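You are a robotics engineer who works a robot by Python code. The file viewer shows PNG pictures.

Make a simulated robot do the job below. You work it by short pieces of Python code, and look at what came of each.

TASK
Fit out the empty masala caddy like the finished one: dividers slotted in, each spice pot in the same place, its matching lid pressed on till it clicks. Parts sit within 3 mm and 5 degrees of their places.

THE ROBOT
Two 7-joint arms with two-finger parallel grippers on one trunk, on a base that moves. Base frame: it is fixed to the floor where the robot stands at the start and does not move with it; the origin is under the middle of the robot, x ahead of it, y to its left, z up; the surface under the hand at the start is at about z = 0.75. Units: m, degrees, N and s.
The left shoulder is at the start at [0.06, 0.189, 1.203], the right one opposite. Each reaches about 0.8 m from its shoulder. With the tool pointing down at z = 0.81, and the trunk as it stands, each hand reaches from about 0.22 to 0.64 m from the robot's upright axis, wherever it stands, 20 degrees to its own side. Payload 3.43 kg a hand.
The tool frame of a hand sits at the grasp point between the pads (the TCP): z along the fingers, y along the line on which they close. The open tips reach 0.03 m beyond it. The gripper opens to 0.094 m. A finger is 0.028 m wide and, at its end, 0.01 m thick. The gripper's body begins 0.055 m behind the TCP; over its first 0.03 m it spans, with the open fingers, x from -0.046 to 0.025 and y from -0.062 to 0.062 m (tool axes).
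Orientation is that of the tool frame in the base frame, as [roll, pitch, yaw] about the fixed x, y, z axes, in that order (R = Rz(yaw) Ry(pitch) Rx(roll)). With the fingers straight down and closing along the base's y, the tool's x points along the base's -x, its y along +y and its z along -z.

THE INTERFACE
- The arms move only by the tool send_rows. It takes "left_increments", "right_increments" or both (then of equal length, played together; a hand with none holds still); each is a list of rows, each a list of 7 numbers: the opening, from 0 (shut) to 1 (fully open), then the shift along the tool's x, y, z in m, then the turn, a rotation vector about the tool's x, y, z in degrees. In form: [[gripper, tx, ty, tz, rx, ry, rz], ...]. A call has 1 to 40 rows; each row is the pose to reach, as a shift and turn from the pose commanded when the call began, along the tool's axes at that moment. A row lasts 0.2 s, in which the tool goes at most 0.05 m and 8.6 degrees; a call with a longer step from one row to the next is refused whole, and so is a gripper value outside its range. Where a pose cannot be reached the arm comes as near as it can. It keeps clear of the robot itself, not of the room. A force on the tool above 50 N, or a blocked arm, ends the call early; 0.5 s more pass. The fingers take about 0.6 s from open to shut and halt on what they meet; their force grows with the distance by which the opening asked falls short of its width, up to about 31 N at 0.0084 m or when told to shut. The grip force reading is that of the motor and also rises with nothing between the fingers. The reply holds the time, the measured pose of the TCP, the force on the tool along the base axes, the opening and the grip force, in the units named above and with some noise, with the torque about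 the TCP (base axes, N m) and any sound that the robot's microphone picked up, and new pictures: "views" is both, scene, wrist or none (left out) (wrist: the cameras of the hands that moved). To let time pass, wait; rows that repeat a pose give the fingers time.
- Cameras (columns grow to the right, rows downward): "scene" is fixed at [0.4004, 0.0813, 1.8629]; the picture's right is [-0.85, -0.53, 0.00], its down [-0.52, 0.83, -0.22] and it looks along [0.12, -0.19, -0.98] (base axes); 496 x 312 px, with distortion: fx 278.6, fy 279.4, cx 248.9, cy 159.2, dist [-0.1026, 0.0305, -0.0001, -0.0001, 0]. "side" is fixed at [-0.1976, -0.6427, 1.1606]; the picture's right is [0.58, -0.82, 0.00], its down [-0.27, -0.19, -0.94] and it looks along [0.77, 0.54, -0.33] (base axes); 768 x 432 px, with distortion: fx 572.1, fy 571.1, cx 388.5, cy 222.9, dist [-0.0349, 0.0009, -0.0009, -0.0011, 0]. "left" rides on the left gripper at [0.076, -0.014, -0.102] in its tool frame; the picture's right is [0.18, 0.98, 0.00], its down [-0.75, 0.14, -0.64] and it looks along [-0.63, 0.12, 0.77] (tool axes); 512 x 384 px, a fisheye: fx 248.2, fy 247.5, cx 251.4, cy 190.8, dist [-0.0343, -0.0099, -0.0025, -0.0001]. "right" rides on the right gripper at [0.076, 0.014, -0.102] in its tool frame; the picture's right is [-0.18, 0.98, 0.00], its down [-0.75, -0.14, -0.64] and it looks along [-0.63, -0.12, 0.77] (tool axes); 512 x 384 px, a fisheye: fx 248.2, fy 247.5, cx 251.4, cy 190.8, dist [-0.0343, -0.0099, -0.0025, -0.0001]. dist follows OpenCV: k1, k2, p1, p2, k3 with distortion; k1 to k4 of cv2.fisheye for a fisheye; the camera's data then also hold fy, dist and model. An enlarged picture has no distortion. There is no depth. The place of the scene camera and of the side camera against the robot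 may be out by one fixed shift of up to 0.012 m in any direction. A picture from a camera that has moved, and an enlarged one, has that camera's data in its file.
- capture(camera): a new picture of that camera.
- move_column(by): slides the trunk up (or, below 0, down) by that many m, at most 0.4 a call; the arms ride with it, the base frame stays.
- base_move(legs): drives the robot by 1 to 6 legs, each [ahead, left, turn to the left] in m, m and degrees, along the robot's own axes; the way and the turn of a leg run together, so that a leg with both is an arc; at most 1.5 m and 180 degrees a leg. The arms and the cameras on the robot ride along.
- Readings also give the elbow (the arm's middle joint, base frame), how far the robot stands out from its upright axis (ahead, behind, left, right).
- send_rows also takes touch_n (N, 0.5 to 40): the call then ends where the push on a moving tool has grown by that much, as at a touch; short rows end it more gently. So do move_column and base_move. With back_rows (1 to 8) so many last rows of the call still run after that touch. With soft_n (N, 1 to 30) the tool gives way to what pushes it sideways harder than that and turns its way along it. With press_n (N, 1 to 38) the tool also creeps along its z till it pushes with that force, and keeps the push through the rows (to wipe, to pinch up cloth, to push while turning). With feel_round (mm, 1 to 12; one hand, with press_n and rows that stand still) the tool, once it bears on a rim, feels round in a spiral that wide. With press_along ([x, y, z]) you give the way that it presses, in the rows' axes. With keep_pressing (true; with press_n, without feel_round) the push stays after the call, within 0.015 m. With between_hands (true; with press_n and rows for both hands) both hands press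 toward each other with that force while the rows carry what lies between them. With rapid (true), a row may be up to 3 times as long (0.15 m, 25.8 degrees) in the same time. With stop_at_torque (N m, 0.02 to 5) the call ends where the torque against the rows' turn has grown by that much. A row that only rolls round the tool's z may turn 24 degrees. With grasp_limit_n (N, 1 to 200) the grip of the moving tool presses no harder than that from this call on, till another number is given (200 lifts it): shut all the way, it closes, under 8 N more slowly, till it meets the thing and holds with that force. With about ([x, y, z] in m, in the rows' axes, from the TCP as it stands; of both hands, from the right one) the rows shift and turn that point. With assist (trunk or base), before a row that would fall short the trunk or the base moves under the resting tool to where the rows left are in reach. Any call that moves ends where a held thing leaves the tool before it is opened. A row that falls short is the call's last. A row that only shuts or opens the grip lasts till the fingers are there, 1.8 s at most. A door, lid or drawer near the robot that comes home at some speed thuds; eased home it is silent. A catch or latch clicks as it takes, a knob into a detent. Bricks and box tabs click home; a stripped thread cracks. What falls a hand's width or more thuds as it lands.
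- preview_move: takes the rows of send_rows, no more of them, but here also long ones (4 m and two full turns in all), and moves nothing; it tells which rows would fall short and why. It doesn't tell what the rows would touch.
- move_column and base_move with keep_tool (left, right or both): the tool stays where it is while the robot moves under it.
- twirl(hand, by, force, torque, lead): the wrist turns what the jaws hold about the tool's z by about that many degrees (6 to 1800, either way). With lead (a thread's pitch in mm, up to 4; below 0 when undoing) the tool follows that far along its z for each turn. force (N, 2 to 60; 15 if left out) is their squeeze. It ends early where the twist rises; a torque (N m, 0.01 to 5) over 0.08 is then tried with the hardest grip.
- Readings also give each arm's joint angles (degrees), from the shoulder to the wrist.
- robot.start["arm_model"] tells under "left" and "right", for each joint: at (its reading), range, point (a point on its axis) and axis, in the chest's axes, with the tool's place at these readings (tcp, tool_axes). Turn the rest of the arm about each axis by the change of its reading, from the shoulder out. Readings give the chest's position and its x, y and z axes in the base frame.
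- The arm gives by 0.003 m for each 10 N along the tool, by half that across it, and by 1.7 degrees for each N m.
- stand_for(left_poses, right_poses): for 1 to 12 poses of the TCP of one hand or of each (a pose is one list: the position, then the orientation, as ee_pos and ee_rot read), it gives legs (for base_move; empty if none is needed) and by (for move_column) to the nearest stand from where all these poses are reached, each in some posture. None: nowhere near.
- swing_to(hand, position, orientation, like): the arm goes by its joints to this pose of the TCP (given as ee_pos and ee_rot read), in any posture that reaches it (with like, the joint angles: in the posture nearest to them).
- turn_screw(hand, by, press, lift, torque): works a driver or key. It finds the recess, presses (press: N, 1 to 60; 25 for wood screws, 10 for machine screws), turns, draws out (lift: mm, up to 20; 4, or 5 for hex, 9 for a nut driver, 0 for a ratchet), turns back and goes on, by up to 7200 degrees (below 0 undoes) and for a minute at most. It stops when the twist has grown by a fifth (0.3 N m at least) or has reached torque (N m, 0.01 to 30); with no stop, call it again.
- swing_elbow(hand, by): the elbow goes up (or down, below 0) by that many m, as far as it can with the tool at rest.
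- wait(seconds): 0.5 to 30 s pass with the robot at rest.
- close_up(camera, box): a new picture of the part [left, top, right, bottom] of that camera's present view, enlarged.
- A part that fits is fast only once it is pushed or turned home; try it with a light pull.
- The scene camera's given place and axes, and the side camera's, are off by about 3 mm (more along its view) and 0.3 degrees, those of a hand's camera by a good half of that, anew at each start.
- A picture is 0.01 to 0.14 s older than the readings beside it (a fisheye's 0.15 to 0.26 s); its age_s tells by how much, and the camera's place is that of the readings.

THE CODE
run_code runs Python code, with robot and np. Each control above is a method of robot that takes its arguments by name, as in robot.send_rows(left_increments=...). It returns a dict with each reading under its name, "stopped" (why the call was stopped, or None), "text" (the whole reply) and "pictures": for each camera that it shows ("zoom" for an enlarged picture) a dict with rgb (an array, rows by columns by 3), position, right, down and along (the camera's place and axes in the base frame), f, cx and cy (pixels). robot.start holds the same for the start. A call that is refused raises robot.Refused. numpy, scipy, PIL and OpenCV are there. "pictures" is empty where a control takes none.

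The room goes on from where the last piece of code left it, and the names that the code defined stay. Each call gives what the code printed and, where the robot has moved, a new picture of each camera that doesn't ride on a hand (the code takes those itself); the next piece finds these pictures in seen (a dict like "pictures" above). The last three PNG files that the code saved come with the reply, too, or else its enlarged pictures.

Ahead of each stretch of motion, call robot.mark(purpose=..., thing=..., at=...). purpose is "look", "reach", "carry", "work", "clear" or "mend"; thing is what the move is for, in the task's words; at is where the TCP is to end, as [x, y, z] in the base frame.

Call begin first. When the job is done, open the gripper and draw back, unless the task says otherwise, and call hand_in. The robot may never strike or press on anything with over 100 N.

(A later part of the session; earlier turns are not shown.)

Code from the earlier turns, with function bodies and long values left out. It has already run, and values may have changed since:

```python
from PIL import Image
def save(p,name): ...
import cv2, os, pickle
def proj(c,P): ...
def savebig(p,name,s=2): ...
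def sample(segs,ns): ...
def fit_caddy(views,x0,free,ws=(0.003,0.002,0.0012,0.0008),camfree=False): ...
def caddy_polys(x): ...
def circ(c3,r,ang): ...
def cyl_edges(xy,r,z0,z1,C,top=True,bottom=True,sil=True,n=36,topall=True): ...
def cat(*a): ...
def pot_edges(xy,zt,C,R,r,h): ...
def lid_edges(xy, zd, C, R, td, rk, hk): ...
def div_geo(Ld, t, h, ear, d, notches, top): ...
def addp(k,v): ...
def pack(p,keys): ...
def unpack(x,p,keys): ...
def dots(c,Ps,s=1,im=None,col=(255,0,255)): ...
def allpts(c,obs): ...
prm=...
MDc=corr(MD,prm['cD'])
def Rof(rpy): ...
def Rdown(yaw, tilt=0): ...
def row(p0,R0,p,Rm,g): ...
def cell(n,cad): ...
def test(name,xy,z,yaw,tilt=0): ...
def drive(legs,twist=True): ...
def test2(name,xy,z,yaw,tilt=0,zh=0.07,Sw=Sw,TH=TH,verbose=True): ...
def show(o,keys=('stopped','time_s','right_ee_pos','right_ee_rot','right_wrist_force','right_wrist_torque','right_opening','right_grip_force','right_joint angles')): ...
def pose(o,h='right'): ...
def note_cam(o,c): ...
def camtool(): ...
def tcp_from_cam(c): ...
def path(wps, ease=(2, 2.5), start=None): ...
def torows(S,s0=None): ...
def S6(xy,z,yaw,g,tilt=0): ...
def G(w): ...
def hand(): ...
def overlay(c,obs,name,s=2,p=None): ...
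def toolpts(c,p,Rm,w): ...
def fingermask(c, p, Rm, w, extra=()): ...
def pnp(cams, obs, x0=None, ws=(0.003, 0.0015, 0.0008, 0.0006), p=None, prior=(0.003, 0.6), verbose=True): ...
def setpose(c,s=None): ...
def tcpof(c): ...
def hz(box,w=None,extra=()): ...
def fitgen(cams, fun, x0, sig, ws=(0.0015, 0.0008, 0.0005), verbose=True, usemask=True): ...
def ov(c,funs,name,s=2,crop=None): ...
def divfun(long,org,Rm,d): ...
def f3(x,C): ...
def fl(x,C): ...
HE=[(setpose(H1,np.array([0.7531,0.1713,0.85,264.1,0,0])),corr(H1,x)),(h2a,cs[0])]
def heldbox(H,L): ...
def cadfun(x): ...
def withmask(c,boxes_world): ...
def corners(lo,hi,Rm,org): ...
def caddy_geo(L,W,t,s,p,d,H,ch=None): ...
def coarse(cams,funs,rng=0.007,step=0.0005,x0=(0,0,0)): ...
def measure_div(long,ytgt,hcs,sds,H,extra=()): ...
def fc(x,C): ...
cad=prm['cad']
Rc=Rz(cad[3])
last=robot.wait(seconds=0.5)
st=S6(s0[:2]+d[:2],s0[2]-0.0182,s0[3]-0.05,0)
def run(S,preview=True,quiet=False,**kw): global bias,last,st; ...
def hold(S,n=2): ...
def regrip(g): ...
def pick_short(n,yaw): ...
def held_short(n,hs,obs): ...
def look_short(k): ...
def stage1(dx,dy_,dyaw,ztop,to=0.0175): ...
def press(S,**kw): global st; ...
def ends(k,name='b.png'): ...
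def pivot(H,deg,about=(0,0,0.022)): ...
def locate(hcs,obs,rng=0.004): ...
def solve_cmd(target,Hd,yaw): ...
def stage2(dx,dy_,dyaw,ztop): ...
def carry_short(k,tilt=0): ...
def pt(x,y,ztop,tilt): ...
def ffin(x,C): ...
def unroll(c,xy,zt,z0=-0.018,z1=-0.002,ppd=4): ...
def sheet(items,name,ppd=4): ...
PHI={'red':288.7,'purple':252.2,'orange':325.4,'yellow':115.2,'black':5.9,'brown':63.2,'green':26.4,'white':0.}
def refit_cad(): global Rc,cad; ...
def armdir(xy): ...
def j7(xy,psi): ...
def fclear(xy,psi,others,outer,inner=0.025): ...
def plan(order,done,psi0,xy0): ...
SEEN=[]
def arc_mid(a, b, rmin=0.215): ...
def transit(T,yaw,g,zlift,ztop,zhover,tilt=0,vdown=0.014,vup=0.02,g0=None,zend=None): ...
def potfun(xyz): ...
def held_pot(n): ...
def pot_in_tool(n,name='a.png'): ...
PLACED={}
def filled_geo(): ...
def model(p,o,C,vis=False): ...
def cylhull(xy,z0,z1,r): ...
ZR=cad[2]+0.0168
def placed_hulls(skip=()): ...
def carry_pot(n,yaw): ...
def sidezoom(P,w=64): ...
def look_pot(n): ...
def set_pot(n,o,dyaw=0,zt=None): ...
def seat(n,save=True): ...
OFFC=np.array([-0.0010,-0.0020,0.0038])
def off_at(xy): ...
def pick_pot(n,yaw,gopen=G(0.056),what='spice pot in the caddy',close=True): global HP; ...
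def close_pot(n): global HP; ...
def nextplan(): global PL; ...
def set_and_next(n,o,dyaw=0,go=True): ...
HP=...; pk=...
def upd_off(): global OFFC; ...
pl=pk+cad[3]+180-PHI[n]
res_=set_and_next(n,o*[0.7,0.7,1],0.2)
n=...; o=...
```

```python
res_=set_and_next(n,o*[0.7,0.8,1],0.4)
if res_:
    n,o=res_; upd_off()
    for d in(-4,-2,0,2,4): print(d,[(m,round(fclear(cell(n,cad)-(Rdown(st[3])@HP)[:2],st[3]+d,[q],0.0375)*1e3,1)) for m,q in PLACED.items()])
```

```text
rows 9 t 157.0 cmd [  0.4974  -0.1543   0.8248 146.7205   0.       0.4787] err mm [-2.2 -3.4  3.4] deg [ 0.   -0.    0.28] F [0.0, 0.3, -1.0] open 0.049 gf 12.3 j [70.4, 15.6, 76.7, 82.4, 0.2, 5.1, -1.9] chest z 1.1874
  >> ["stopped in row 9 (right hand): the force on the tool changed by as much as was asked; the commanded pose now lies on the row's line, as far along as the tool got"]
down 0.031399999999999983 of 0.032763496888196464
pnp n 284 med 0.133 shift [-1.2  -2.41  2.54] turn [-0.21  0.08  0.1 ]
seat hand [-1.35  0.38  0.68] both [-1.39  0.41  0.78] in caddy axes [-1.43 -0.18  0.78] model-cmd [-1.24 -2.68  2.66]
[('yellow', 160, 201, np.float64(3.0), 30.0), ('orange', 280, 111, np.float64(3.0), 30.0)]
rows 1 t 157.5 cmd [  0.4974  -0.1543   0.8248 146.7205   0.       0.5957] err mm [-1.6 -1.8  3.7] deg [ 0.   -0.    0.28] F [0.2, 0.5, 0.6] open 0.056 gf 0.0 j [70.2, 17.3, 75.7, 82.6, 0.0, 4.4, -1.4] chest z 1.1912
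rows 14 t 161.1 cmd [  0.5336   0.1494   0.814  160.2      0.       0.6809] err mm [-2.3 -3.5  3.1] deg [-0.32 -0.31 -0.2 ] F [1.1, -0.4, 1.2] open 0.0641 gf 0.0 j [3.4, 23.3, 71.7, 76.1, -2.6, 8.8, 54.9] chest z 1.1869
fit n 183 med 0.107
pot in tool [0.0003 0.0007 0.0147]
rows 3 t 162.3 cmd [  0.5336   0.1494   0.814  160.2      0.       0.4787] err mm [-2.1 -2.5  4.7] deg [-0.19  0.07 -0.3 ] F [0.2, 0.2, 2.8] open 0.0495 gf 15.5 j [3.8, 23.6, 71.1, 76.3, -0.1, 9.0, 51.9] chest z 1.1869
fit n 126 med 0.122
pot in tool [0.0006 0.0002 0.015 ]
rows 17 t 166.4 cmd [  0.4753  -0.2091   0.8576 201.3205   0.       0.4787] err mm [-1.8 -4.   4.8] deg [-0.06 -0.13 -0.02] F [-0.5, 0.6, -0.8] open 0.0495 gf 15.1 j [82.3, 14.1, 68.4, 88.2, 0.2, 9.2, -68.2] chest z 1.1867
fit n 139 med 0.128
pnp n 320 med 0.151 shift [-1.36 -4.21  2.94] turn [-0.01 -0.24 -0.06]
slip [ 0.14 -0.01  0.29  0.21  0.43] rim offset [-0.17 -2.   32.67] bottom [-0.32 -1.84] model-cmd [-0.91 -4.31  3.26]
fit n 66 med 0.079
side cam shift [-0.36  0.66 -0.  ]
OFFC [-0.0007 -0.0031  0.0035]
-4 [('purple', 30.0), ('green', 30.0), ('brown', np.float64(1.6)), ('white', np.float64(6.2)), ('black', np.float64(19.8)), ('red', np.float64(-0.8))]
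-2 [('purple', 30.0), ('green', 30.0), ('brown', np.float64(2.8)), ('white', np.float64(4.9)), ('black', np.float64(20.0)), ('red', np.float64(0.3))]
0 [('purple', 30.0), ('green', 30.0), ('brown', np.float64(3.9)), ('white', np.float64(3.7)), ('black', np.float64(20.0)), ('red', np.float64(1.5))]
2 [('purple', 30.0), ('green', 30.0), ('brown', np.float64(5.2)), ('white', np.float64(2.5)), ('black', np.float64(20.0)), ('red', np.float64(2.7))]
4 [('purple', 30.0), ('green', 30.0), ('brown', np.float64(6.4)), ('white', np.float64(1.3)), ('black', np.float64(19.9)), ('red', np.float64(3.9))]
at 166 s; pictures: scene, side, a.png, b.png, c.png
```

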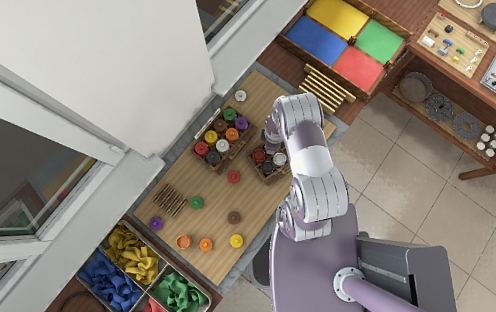

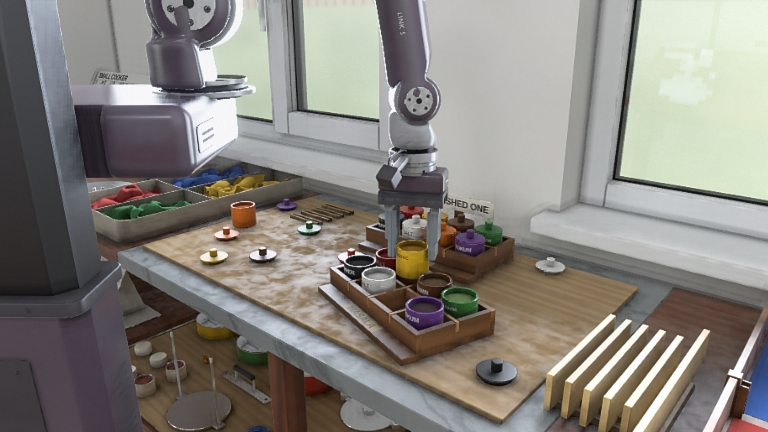

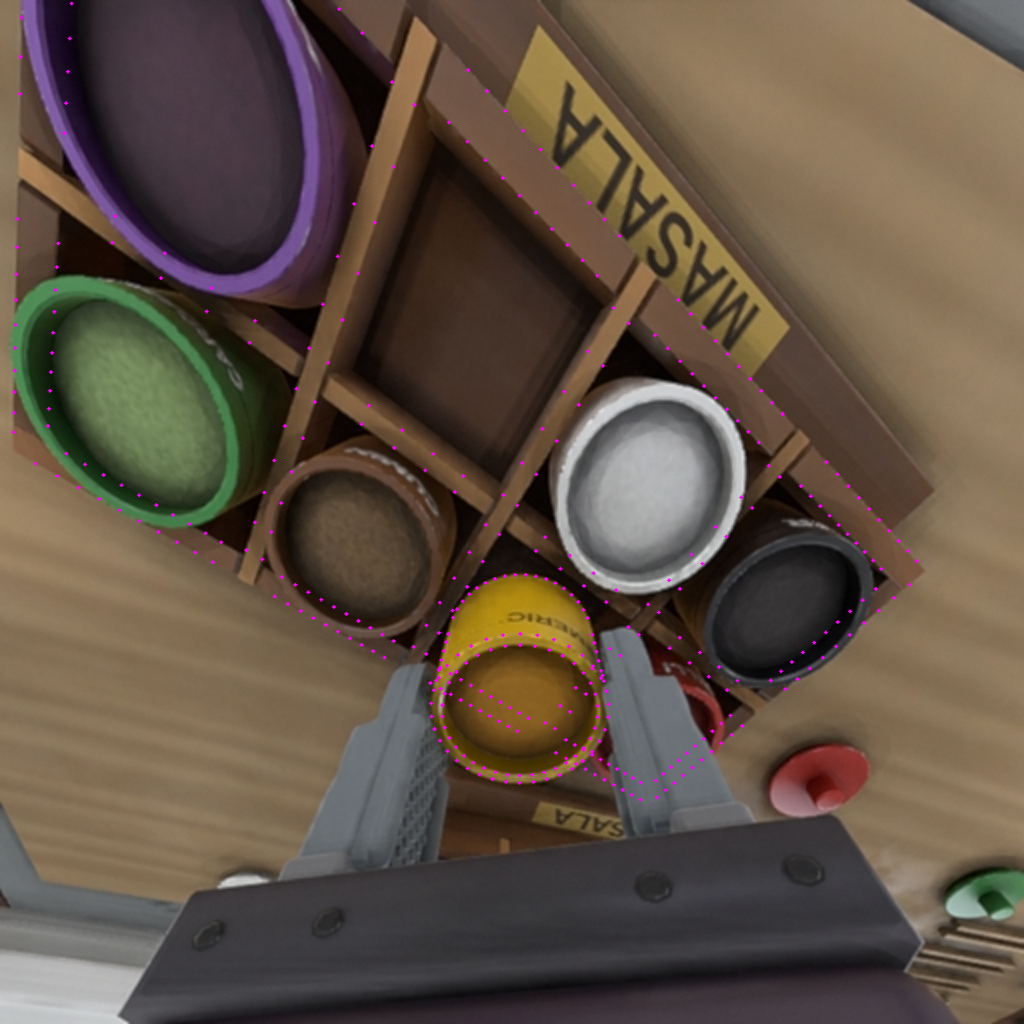

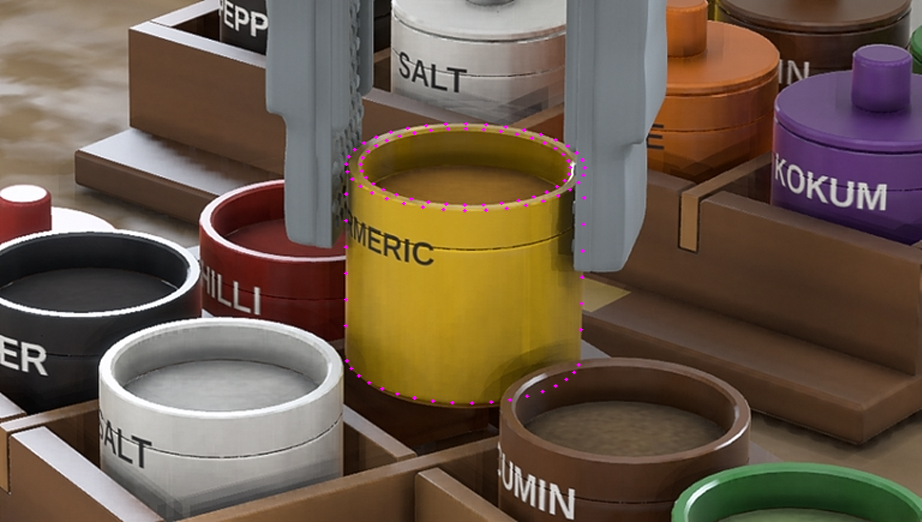

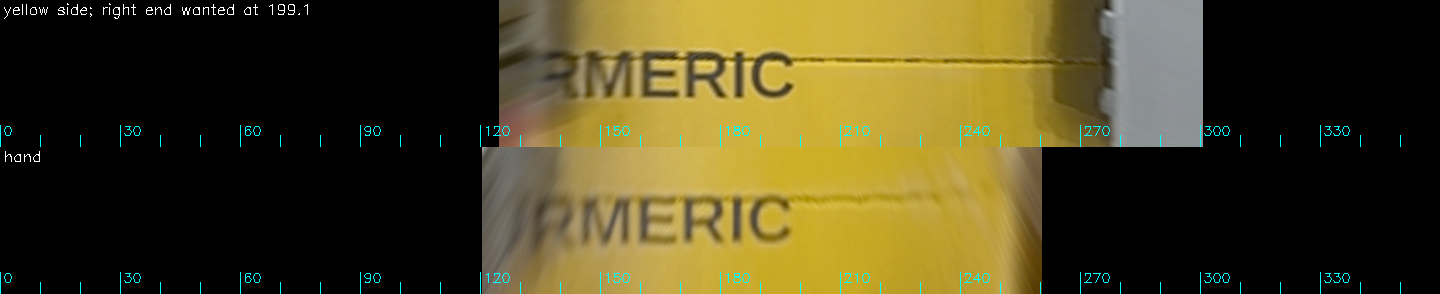

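```python
res_=set_and_next(n,np.array([-0.0003,-0.0014,o[2]]),1.7)
if res_:
    n,o=res_; upd_off()
    for d in(-4,-2,0,2,4): print(d,[(m,round(float(fclear(cell(n,cad)-(Rdown(st[3])@HP)[:2],st[3]+d,[q],0.0375))*1e3,1)) for m,q in PLACED.items()])
```

```text
rows 9 t 168.8 cmd [  0.4756  -0.2077   0.8253 203.0205   0.       0.4787] err mm [-0.8 -2.4  4.1] deg [-0.   -0.   -0.12] F [0.0, 0.3, -1.1] open 0.0495 gf 15.7 j [81.7, 20.8, 69.7, 83.4, -0.1, 6.1, -68.8] chest z 1.1867
  >> ["stopped in row 9 (right hand): the force on the tool changed by as much as was asked; the commanded pose now lies on the row's line, as far along as the tool got"]
down 0.03300000000000003 of 0.032672545683054
pnp n 267 med 0.128 shift [ 0.02 -1.82  3.31] turn [-0.11 -0.07 -0.24]
seat hand [1.45 1.43 0.05] both [1.41 1.38 0.17] in caddy axes [0.74 1.83 0.17] model-cmd [ 0.22 -2.34  3.38]
[('orange', 280, 111, np.float64(3.0), 30.0)]
rows 1 t 169.5 cmd [  0.4756  -0.2077   0.8253 203.0205   0.       0.5957] err mm [-1.8 -2.2  2.9] deg [-0.04  0.09 -0.12] F [-0.2, 0.3, 1.0] open 0.0556 gf 0.1 j [81.8, 20.8, 69.7, 83.3, -0.3, 6.1, -68.7] chest z 1.1867
rows 18 t 174.0 cmd [  0.5647   0.2746   0.8144 280.4      0.       0.6809] err mm [-0.1 -3.5  4.6] deg [-0.31  0.04  0.1 ] F [-0.7, 1.0, -0.2] open 0.0636 gf 0.0 j [-9.3, 40.8, 53.5, 62.6, -0.3, 23.1, -55.3] chest z 1.1847
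fit n 192 med 0.091
pot in tool [0.0014 0.0007 0.0158]
rows 3 t 175.2 cmd [  0.5647   0.2746   0.8144 280.4      0.       0.4787] err mm [ 0.2 -3.2  4.8] deg [-0.41  0.03 -0.1 ] F [0.1, -1.0, 1.7] open 0.0494 gf 16.1 j [-9.4, 41.0, 53.3, 62.4, -0.6, 23.4, -54.8] chest z 1.1847
fit n 129 med 0.104
pot in tool [-0.0005  0.0001  0.0164]
rows 29 t 181.9 cmd [  0.3967  -0.2383   0.8594 111.3205   0.       0.4787] err mm [-1.4 -3.4  4.2] deg [-0.06 -0.13  0.18] F [0.1, 0.5, -0.6] open 0.0494 gf 16.0 j [99.6, 9.4, 72.1, 90.9, 1.1, 7.3, 3.5] chest z 1.1874
fit n 142 med 0.127
pnp n 254 med 0.143 shift [-0.87 -3.41  3.08] turn [-0.02 -0.25  0.07]
slip [-0.25  0.58  1.01 -0.19 -0.25] rim offset [ 0.17  0.28 33.71] bottom [0.55 0.12] model-cmd [-0.34 -3.42  3.16]
fit n 31 med 0.053
side cam shift [-0.1  -0.32 -0.07]
OFFC [-0.0006 -0.0032  0.0034]
-4 [('purple', 6.9), ('green', 30.0), ('brown', 2.0), ('white', 4.6), ('black', 30.0), ('red', 30.0), ('yellow', 22.7)]
-2 [('purple', 5.6), ('green', 30.0), ('brown', 3.1), ('white', 3.4), ('black', 30.0), ('red', 30.0), ('yellow', 22.8)]
0 [('purple', 4.3), ('green', 30.0), ('brown', 4.3), ('white', 2.1), ('black', 30.0), ('red', 30.0), ('yellow', 22.9)]
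2 [('purple', 3.0), ('green', 30.0), ('brown', 5.6), ('white', 0.9), ('black', 30.0), ('red', 30.0), ('yellow', 22.9)]
4 [('purple', 1.8), ('green', 30.0), ('brown', 6.8), ('white', -0.2), ('black', 30.0), ('red', 30.0), ('yellow', 22.7)]
at 182 s; pictures: scene, side, a.png, b.png, c.png
```

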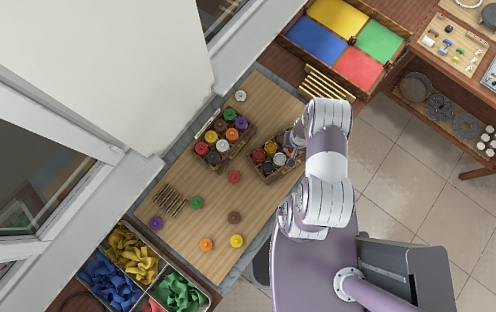

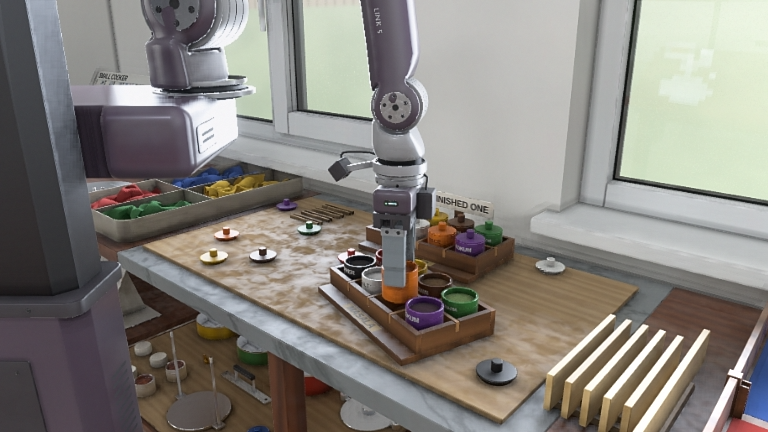

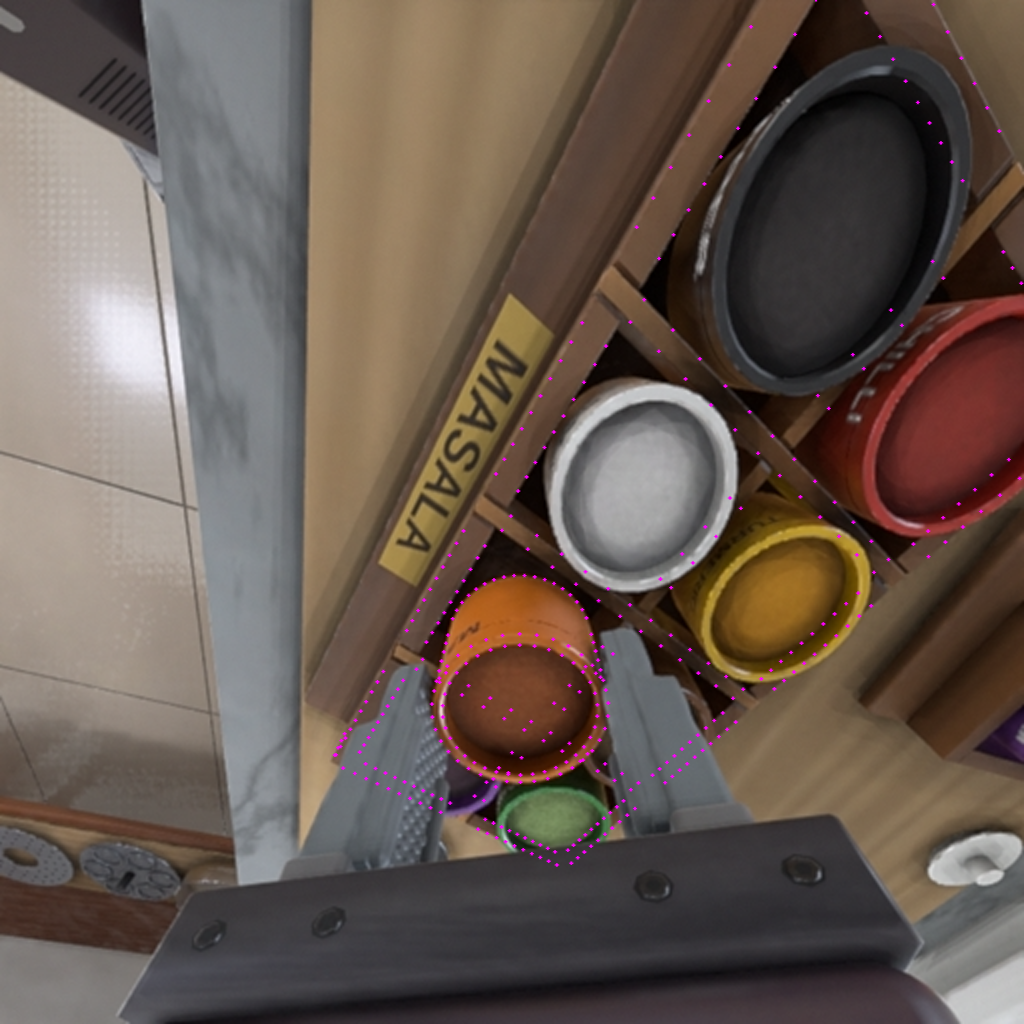

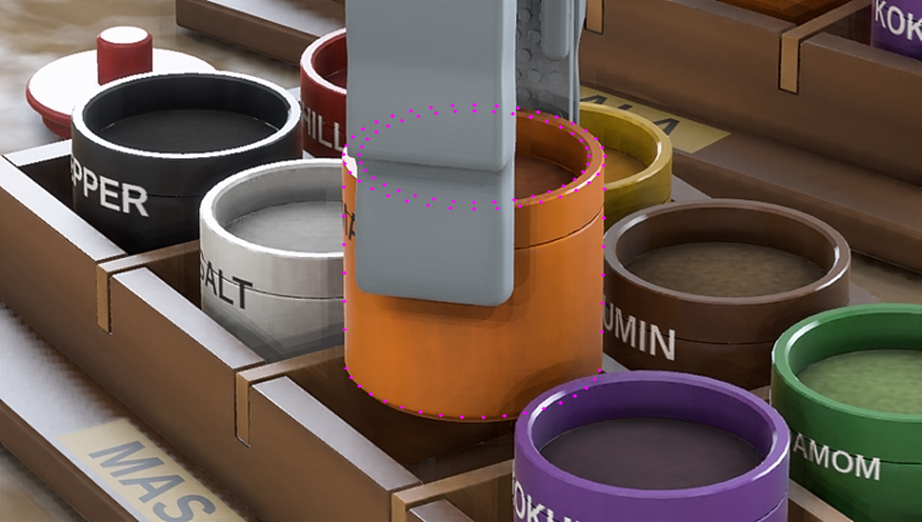

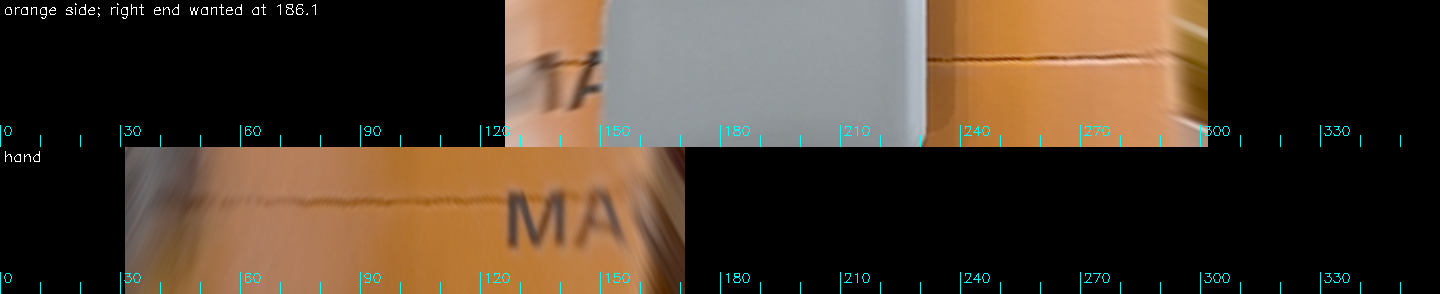

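```python
set_pot(n,o*[0.5,0.5,1],-1.2); e=seat(n)
z=sidezoom(np.r_[prm['k_black'],0.766]); u=proj(z,[np.r_[prm['k_black'],0.766]])[0].astype(int)
z2=sidezoom(np.r_[prm['k_yellow'],0.766]); u2_=proj(z2,[np.r_[prm['k_yellow'],0.766]])[0].astype(int)
A=cv2.resize(z['rgb'][u[1]-100:u[1]+110,u[0]-160:u[0]+160],None,fx=4,fy=4,interpolation=cv2.INTER_CUBIC); B=cv2.resize(z2['rgb'][u2_[1]-60:u2_[1]+60,u2_[0]-107:u2_[0]+106],(1280,720),interpolation=cv2.INTER_CUBIC)
Image.fromarray((255*(np.vstack([A,B])/255)**.7).astype(np.uint8)).save('c.png')
def plug(x,C):
    out=[]
    for m in('black','yellow','brown','orange','green'):
        out.append(cyl_edges(prm['k_'+m],x[0],x[1],x[1],C,top=False,sil=False))
    P,T=cat(*out); return P,T,np.ones(len(P),bool)
print(fitgen([MDc],plug,[0.0205,0.7578],[.002,.0005],ws=(0.001,0.0005)))
```

```text
rows 9 t 184.3 cmd [  0.3965  -0.2384   0.8261 110.1205   0.       0.4787] err mm [-1.  -2.8  4.3] deg [-0.06 -0.13  0.28] F [-0.2, -0.2, -0.5] open 0.0494 gf 15.4 j [99.6, 16.5, 74.0, 85.4, 1.6, 3.9, 4.0] chest z 1.1874
  >> ["stopped in row 9 (right hand): the force on the tool changed by as much as was asked; the commanded pose now lies on the row's line, as far along as the tool got"]
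down 0.03320000000000001 of 0.033713489630553095
pnp n 209 med 0.119 shift [-1.26 -3.2   3.48] turn [ 0.17 -0.1   0.28]
seat hand [-0.39  0.59  0.21] both [-0.38  0.58  0.21] in caddy axes [-0.58  0.38  0.21] model-cmd [-0.72 -2.83  3.26]
fit n 87 med 0.069
[0.0206 0.7572]
at 184 s; pictures: scene, side, a.png, b.png, c.png
```

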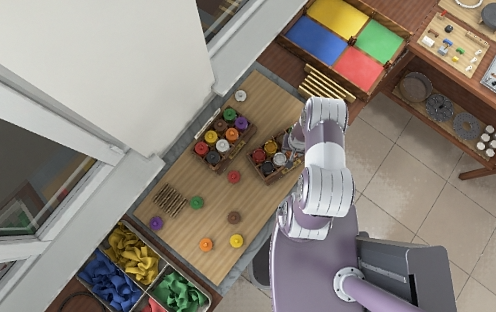

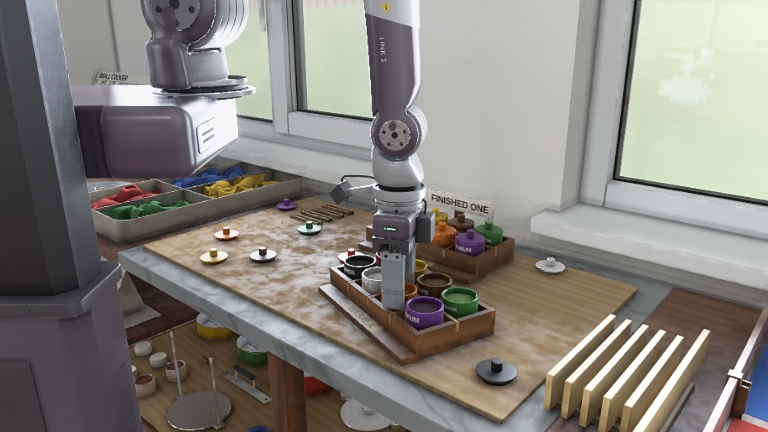

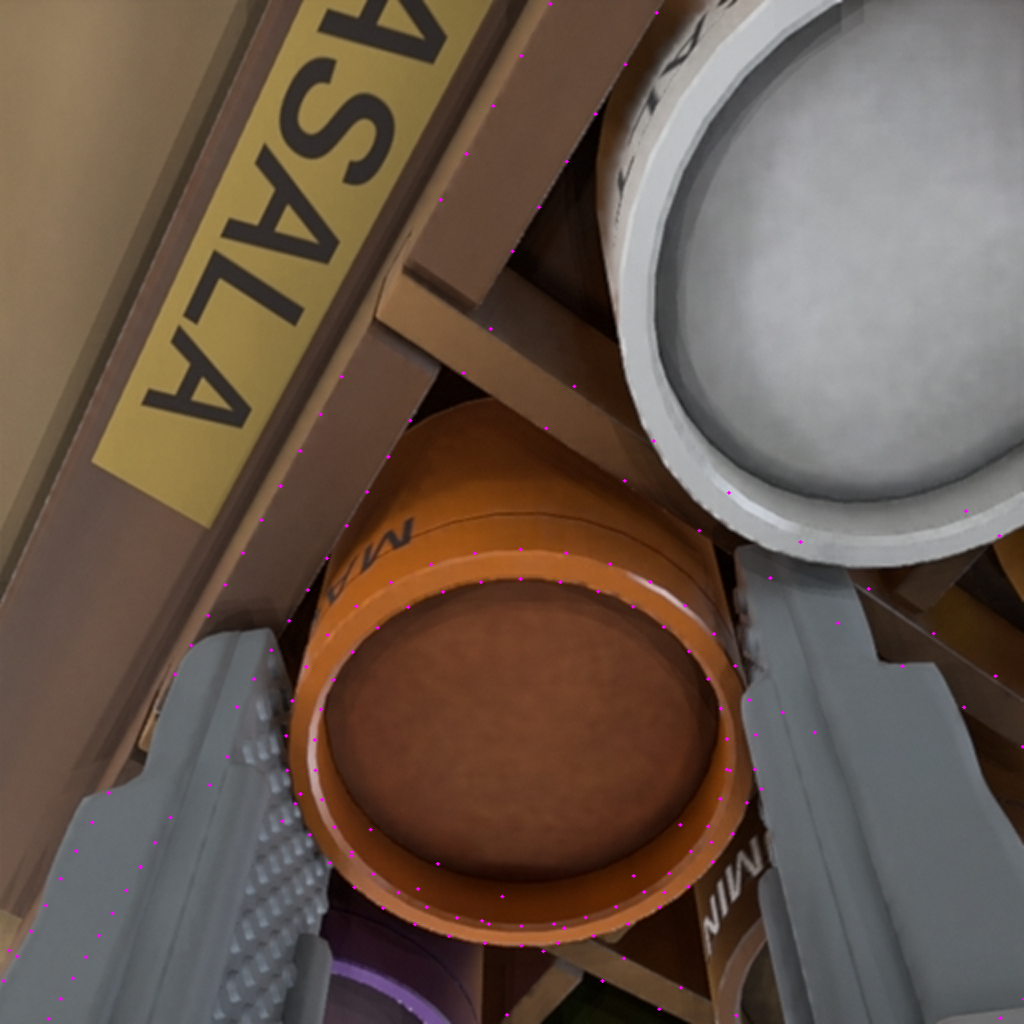

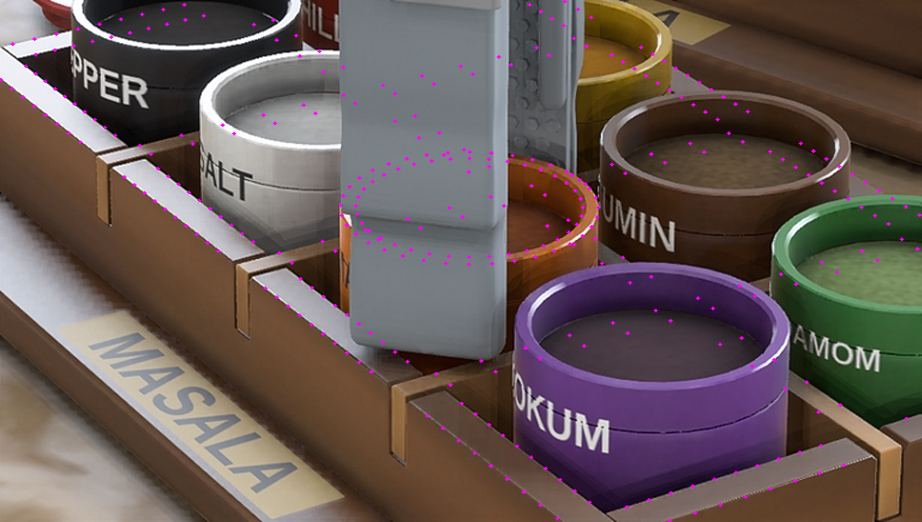

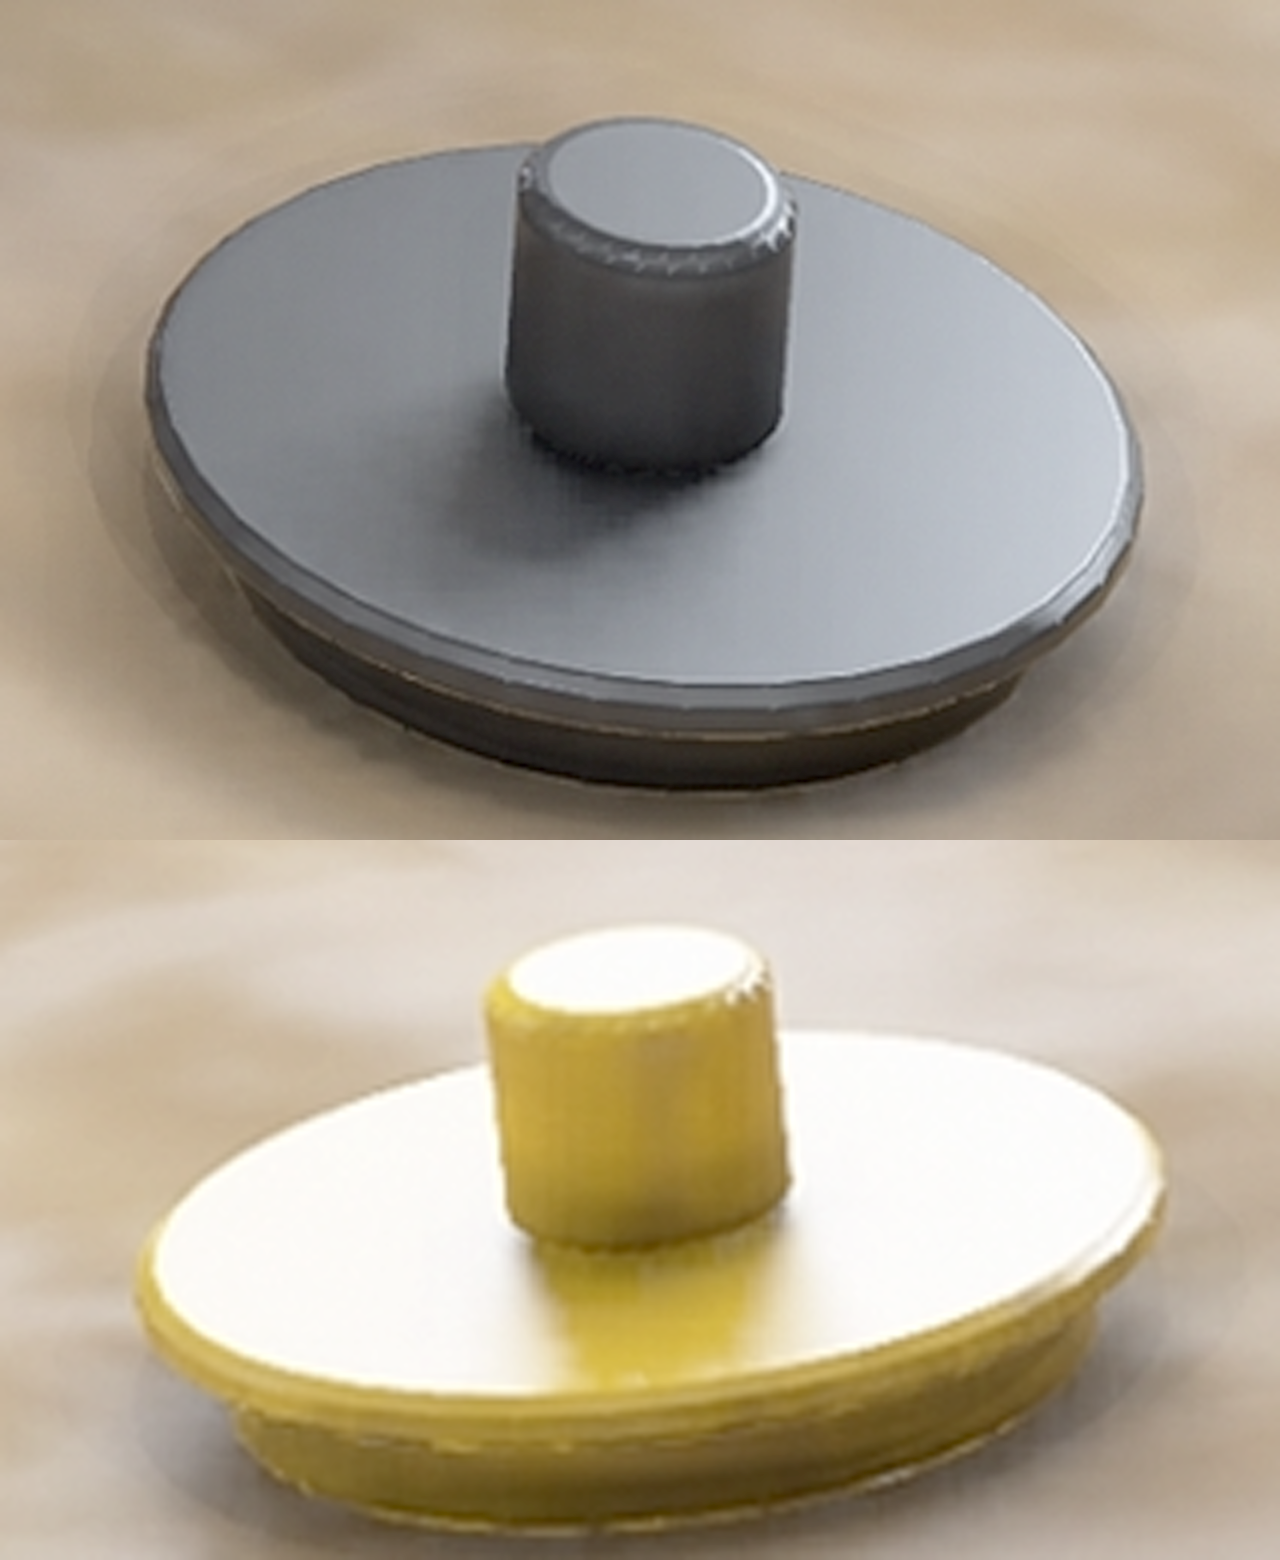

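```python
a=robot.capture(camera='scene')['pictures']['scene']; b=robot.capture(camera='side')['pictures']['side']
savebig(a,'a.png',3); savebig(b,'b.png',2)
print(last['text'])
```

```text
time_s: 184.3
left_ee_pos: [0.1919, 0.6292, 1.0259]
left_ee_rot: [-179.9, -0.1, -144.5]
left_wrist_force: [0.6, -0.3, 0.3]
left_wrist_torque: [0.01, 0.02, 0.02]
left_opening: 0.0939
left_grip_force: 0.0
left_joint angles: [33.0, 28.7, 2.3, 117.8, 0.0, 31.3, -33.0]
left_elbow: [0.1262, 0.4731, 1.443]
right_ee_pos: [0.3955, -0.2412, 0.8304]
right_ee_rot: [179.9, 0.1, 110.4]
right_wrist_force: [-0.2, -0.2, -0.5]
right_wrist_torque: [0.01, 0.03, -0.03]
right_opening: 0.0494
right_grip_force: 15.4
right_joint angles: [99.6, 16.5, 74.0, 85.4, 1.6, 3.9, 4.0]
right_elbow: [0.3708, -0.1888, 1.3045]
right joints allow a turn about the tool's z of: [330.0, -340.0]
trunk travel left (down, up): [-0.759, 0.231]
robot x, y, heading: [0.1233, 0.1075, 35.5]
stands out: [0.415, 0.26, 0.445, 0.492]
chest position: [0.1221, 0.1089, 1.1874]
chest axes: [[0.8127, 0.5827, -0.0003], [-0.5827, 0.8127, 0.0004], [0.0004, -0.0002, 1.0]]
stopped in row 9 (right hand): the force on the tool changed by as much as was asked; the commanded pose now lies on the row's line, as far along as the tool got
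at 184 s; pictures: a.png, b.png
```

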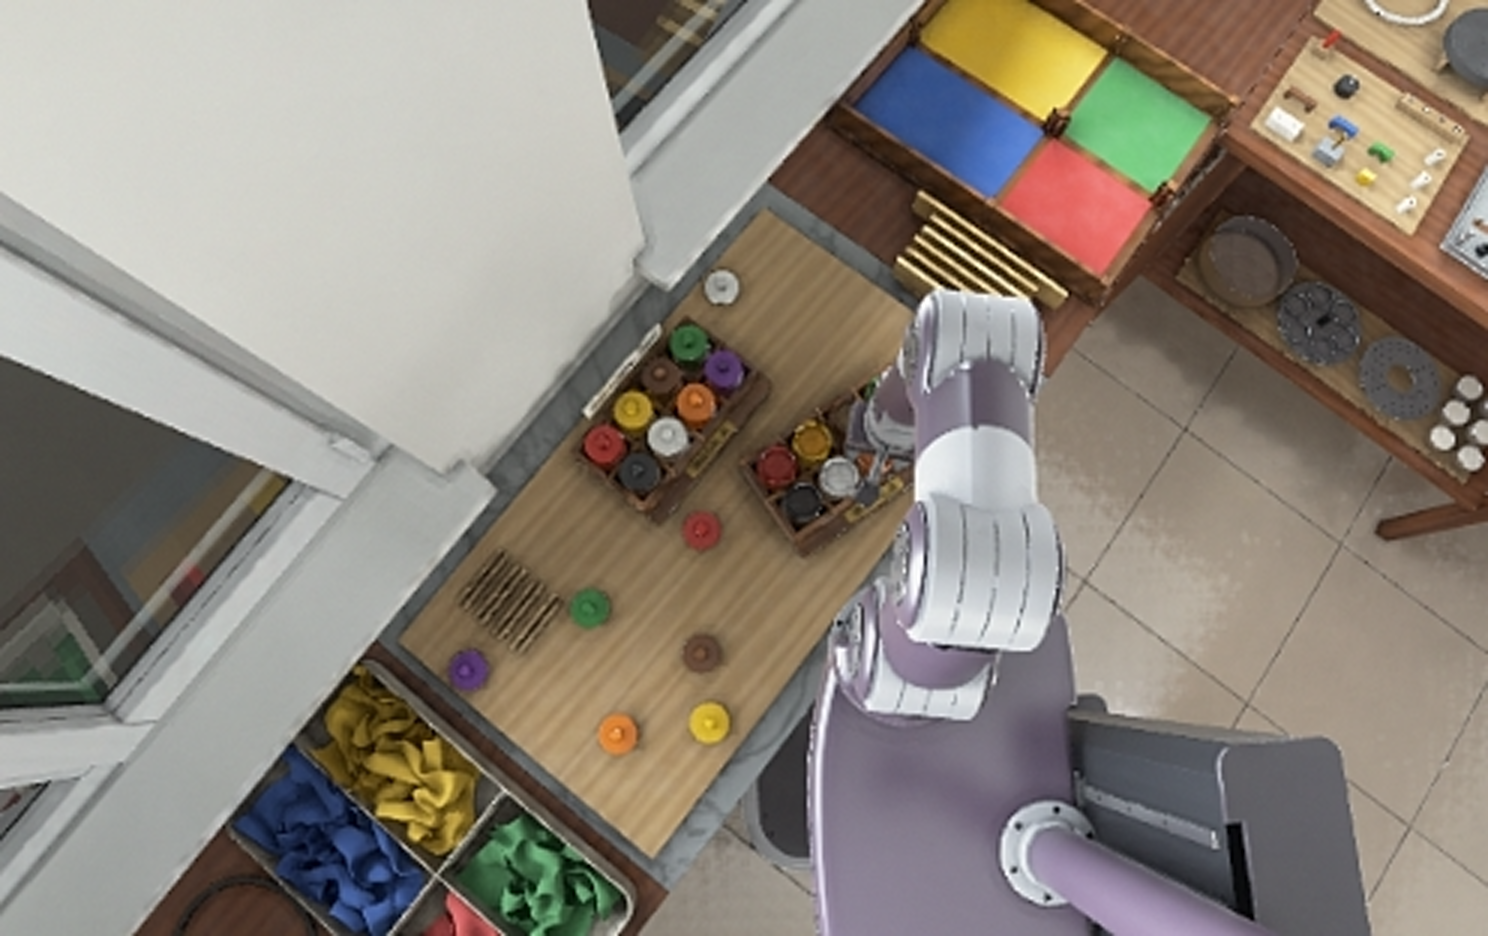

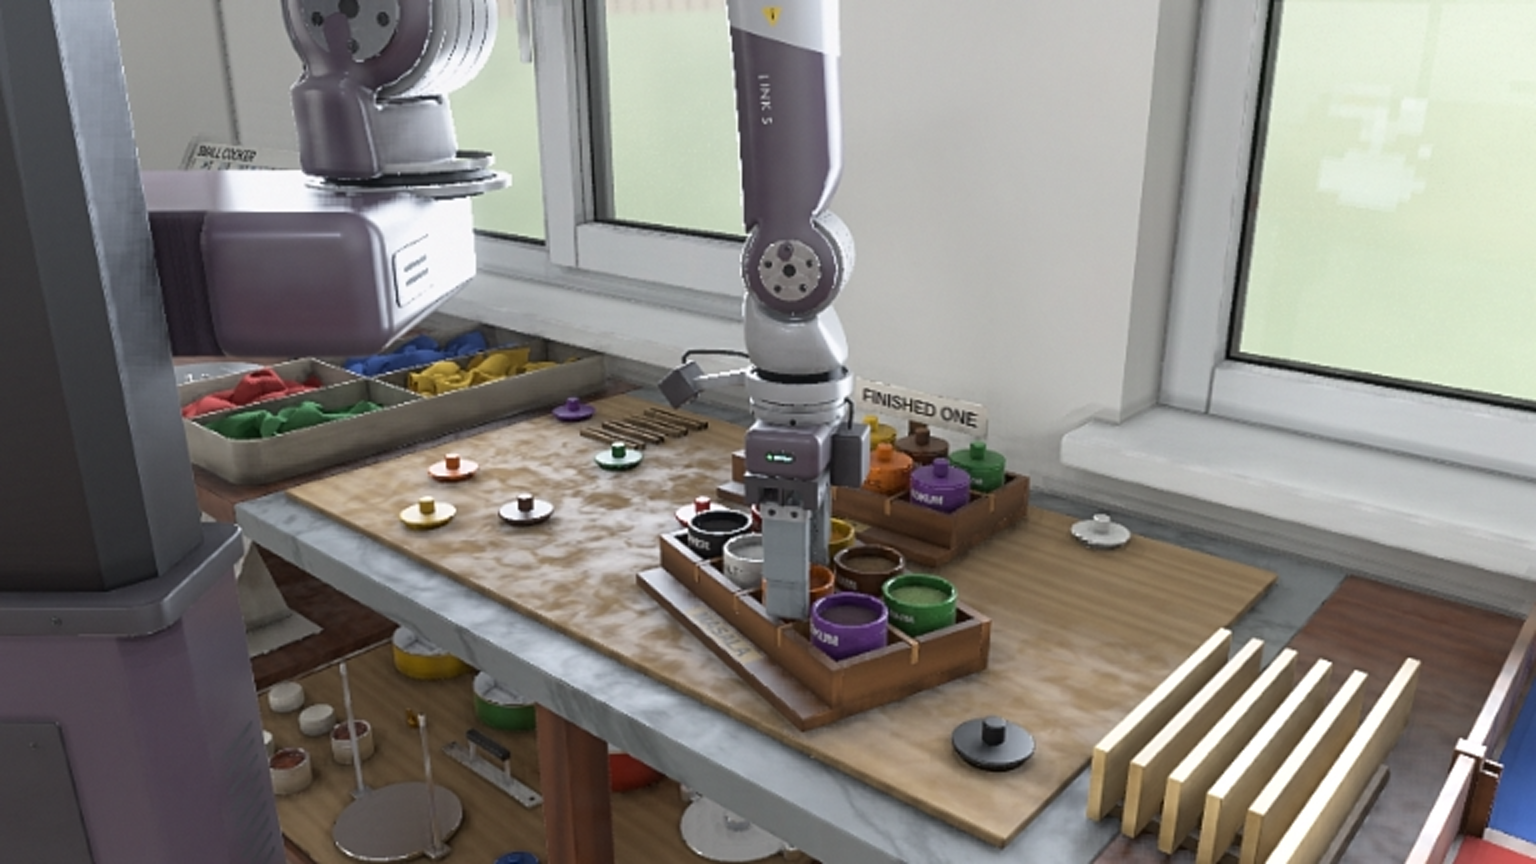

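```python
zd=float(prm['zd'][0]); LIDDED=set()
def lid_target(n,dz=0.0315):
    q=prm['k_'+n]; return np.r_[q,zd+dz]-off_at(q)
T=lid_target('red',0.0335)
S=transit(T,125,G(0.03),0.852,0.872,T[2]+0.02,g0=G(0.055),vdown=0.012,vup=0.014,zend=T[2])
print(np.round(S,4))
robot.mark(purpose='clear',thing='orange spice pot',at=[float(st[0]),float(st[1]),0.87])
regrip(G(0.055))
robot.mark(purpose='reach',thing='red lid',at=[float(v) for v in T])
run(hold(S,1))
c=hand(); savebig(c,'a.png',2)
z=hz([150,30,350,230]); save(z,'b.png')
s=sidezoom([*prm['k_red'],0.78]); save(s,'c.png')
```

```text
[[  0.3965  -0.2384   0.8295 110.1205   0.       0.4925]
 [  0.3965  -0.2384   0.8393 110.1205   0.       0.5329]
 [  0.3979  -0.2365   0.8558 110.1904   0.       0.5846]
 [  0.4151  -0.2123   0.8715 111.7533   0.       0.5612]
 [  0.4392  -0.1785   0.8709 114.3813   0.       0.5118]
 [  0.4633  -0.1446   0.8702 117.0128   0.       0.4624]
 [  0.4874  -0.1108   0.8694 119.6444   0.       0.413 ]
 [  0.5115  -0.077    0.8687 122.2759   0.       0.3635]
 [  0.5322  -0.0479   0.861  124.4867   0.       0.3229]
 [  0.5371  -0.041    0.8382 124.8444   0.       0.3191]
 [  0.5399  -0.0371   0.8164 124.9889   0.       0.3191]
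 [  0.5401  -0.0368   0.8047 125.       0.       0.3191]
 [  0.5401  -0.0368   0.798  125.       0.       0.3191]
 [  0.5401  -0.0368   0.7957 125.       0.       0.3191]]
rows 1 t 185.0 cmd [  0.3965  -0.2384   0.8261 110.1205   0.       0.5851] err mm [-3.4 -3.   3.7] deg [-0.06 -0.13  0.28] F [0.5, 0.2, -0.2] open 0.0547 gf 0.0 j [99.7, 16.5, 74.0, 85.5, 1.5, 3.9, 4.1] chest z 1.1874
rows 15 t 189.0 cmd [  0.5401  -0.0368   0.7957 125.       0.       0.3191] err mm [-1.7 -3.8  4.7] deg [-0.39 -0.15 -0.  ] F [-0.3, -0.6, 0.0] open 0.0307 gf 0.1 j [42.2, 20.8, 78.7, 76.9, -3.8, 3.5, 52.2] chest z 1.1846
at 189 s; pictures: scene, side, a.png, b.png, c.png
```

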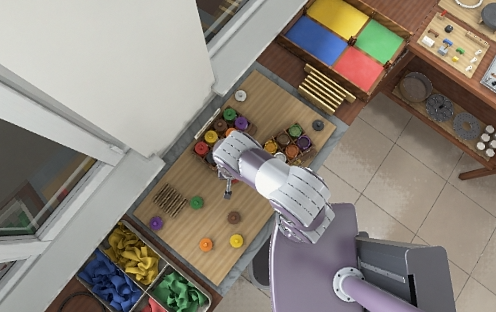

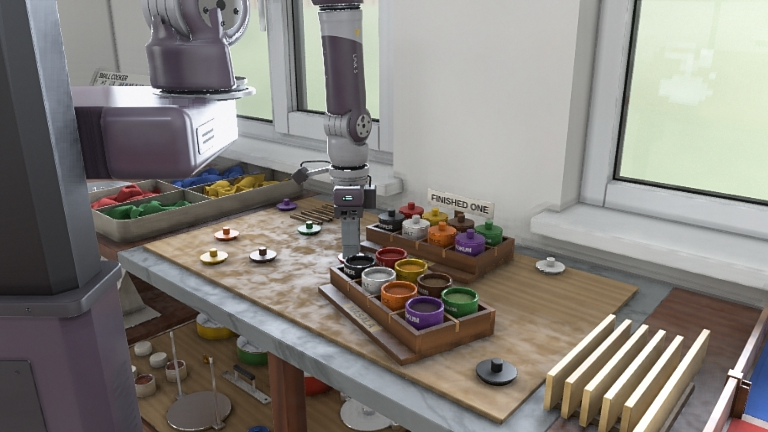

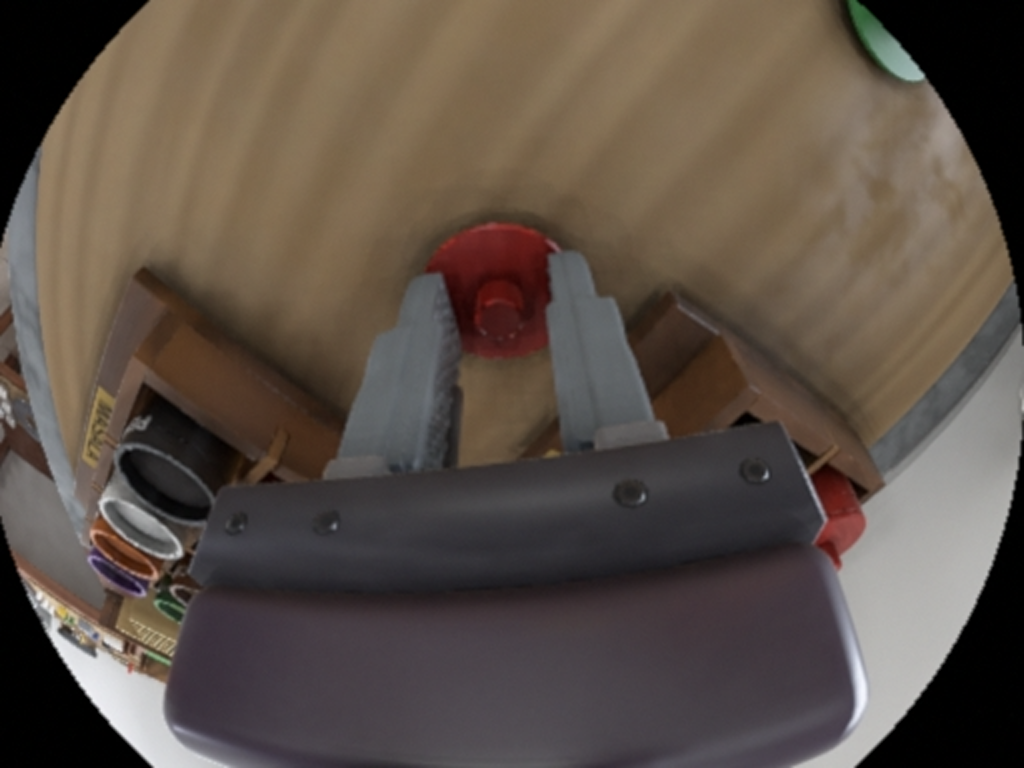

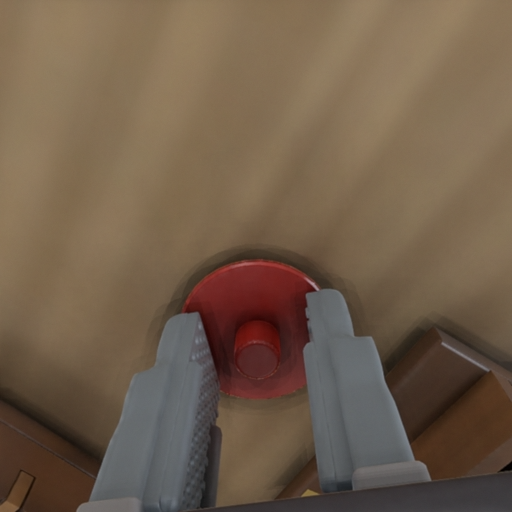

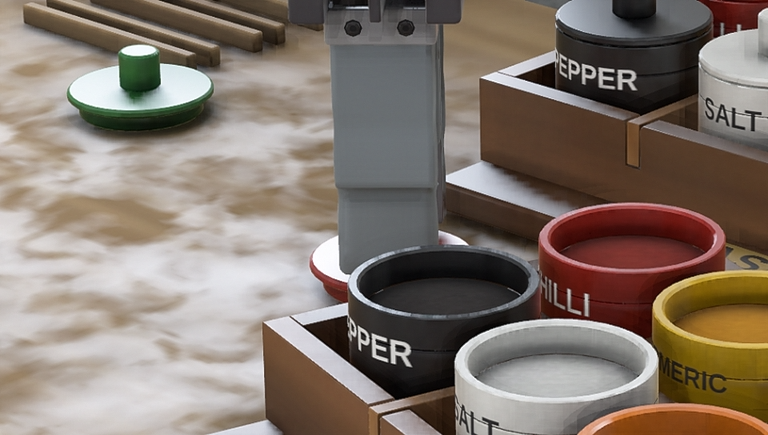

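```python
def lidfun(xyz): 
    def f(C):
        P,T=lid_edges(xyz[:2],xyz[2],C,*prm['lid']); return P,T,np.ones(len(P),bool)
    return f
def lid_in_hand(box=[195,85,305,195],x0=None,sig=(0.003,0.003,0.001),name='a.png',rng=0.005):
    z=hz(box); p,Rm=tcpof(z)
    g=p+Rm@np.array([0,0,0.0335] if x0 is None else x0)
    s=coarse([z],[lidfun(g)],rng); g=g-s
    x=fitgen([z],lambda x,C:lidfun(x)(C),g,sig)
    ov(z,[lidfun(x)],name,2)
    return Rm.T@(x-p),x-p
for sz in (0.0005,0.002,0.005):
    print(lid_in_hand(sig=(0.003,0.003,sz)))
sc=sidezoom([*PLACED['orange'],ZR],64)
x=fitgen([withmask(sc,[cylhull(PLACED['purple'],cad[2],ZR+0.0005,0.026)])],lambda x,C:potfun(x)(C),[*PLACED['orange'],ZR],(0.002,0.002,0.0001))
print(x, Rc.T@np.r_[x[:2]-cell('orange',cad),0]*1e3)
ov(sc,[potfun(x)],'b.png',2)
```

```text
fit n 40 med 0.089
(array([ 0.0004, -0.0007,  0.0334]), array([-0.0008, -0.0001, -0.0334]))
fit n 40 med 0.086
(array([ 0.0004, -0.0007,  0.0333]), array([-0.0008, -0.0001, -0.0333]))
fit n 40 med 0.087
(array([ 0.0004, -0.0007,  0.0333]), array([-0.0008, -0.0001, -0.0333]))
fit n 80 med 0.163
[ 0.3959 -0.2411  0.8135] [-0.7173  0.4891  0.    ]
at 189 s; pictures: a.png, b.png
```

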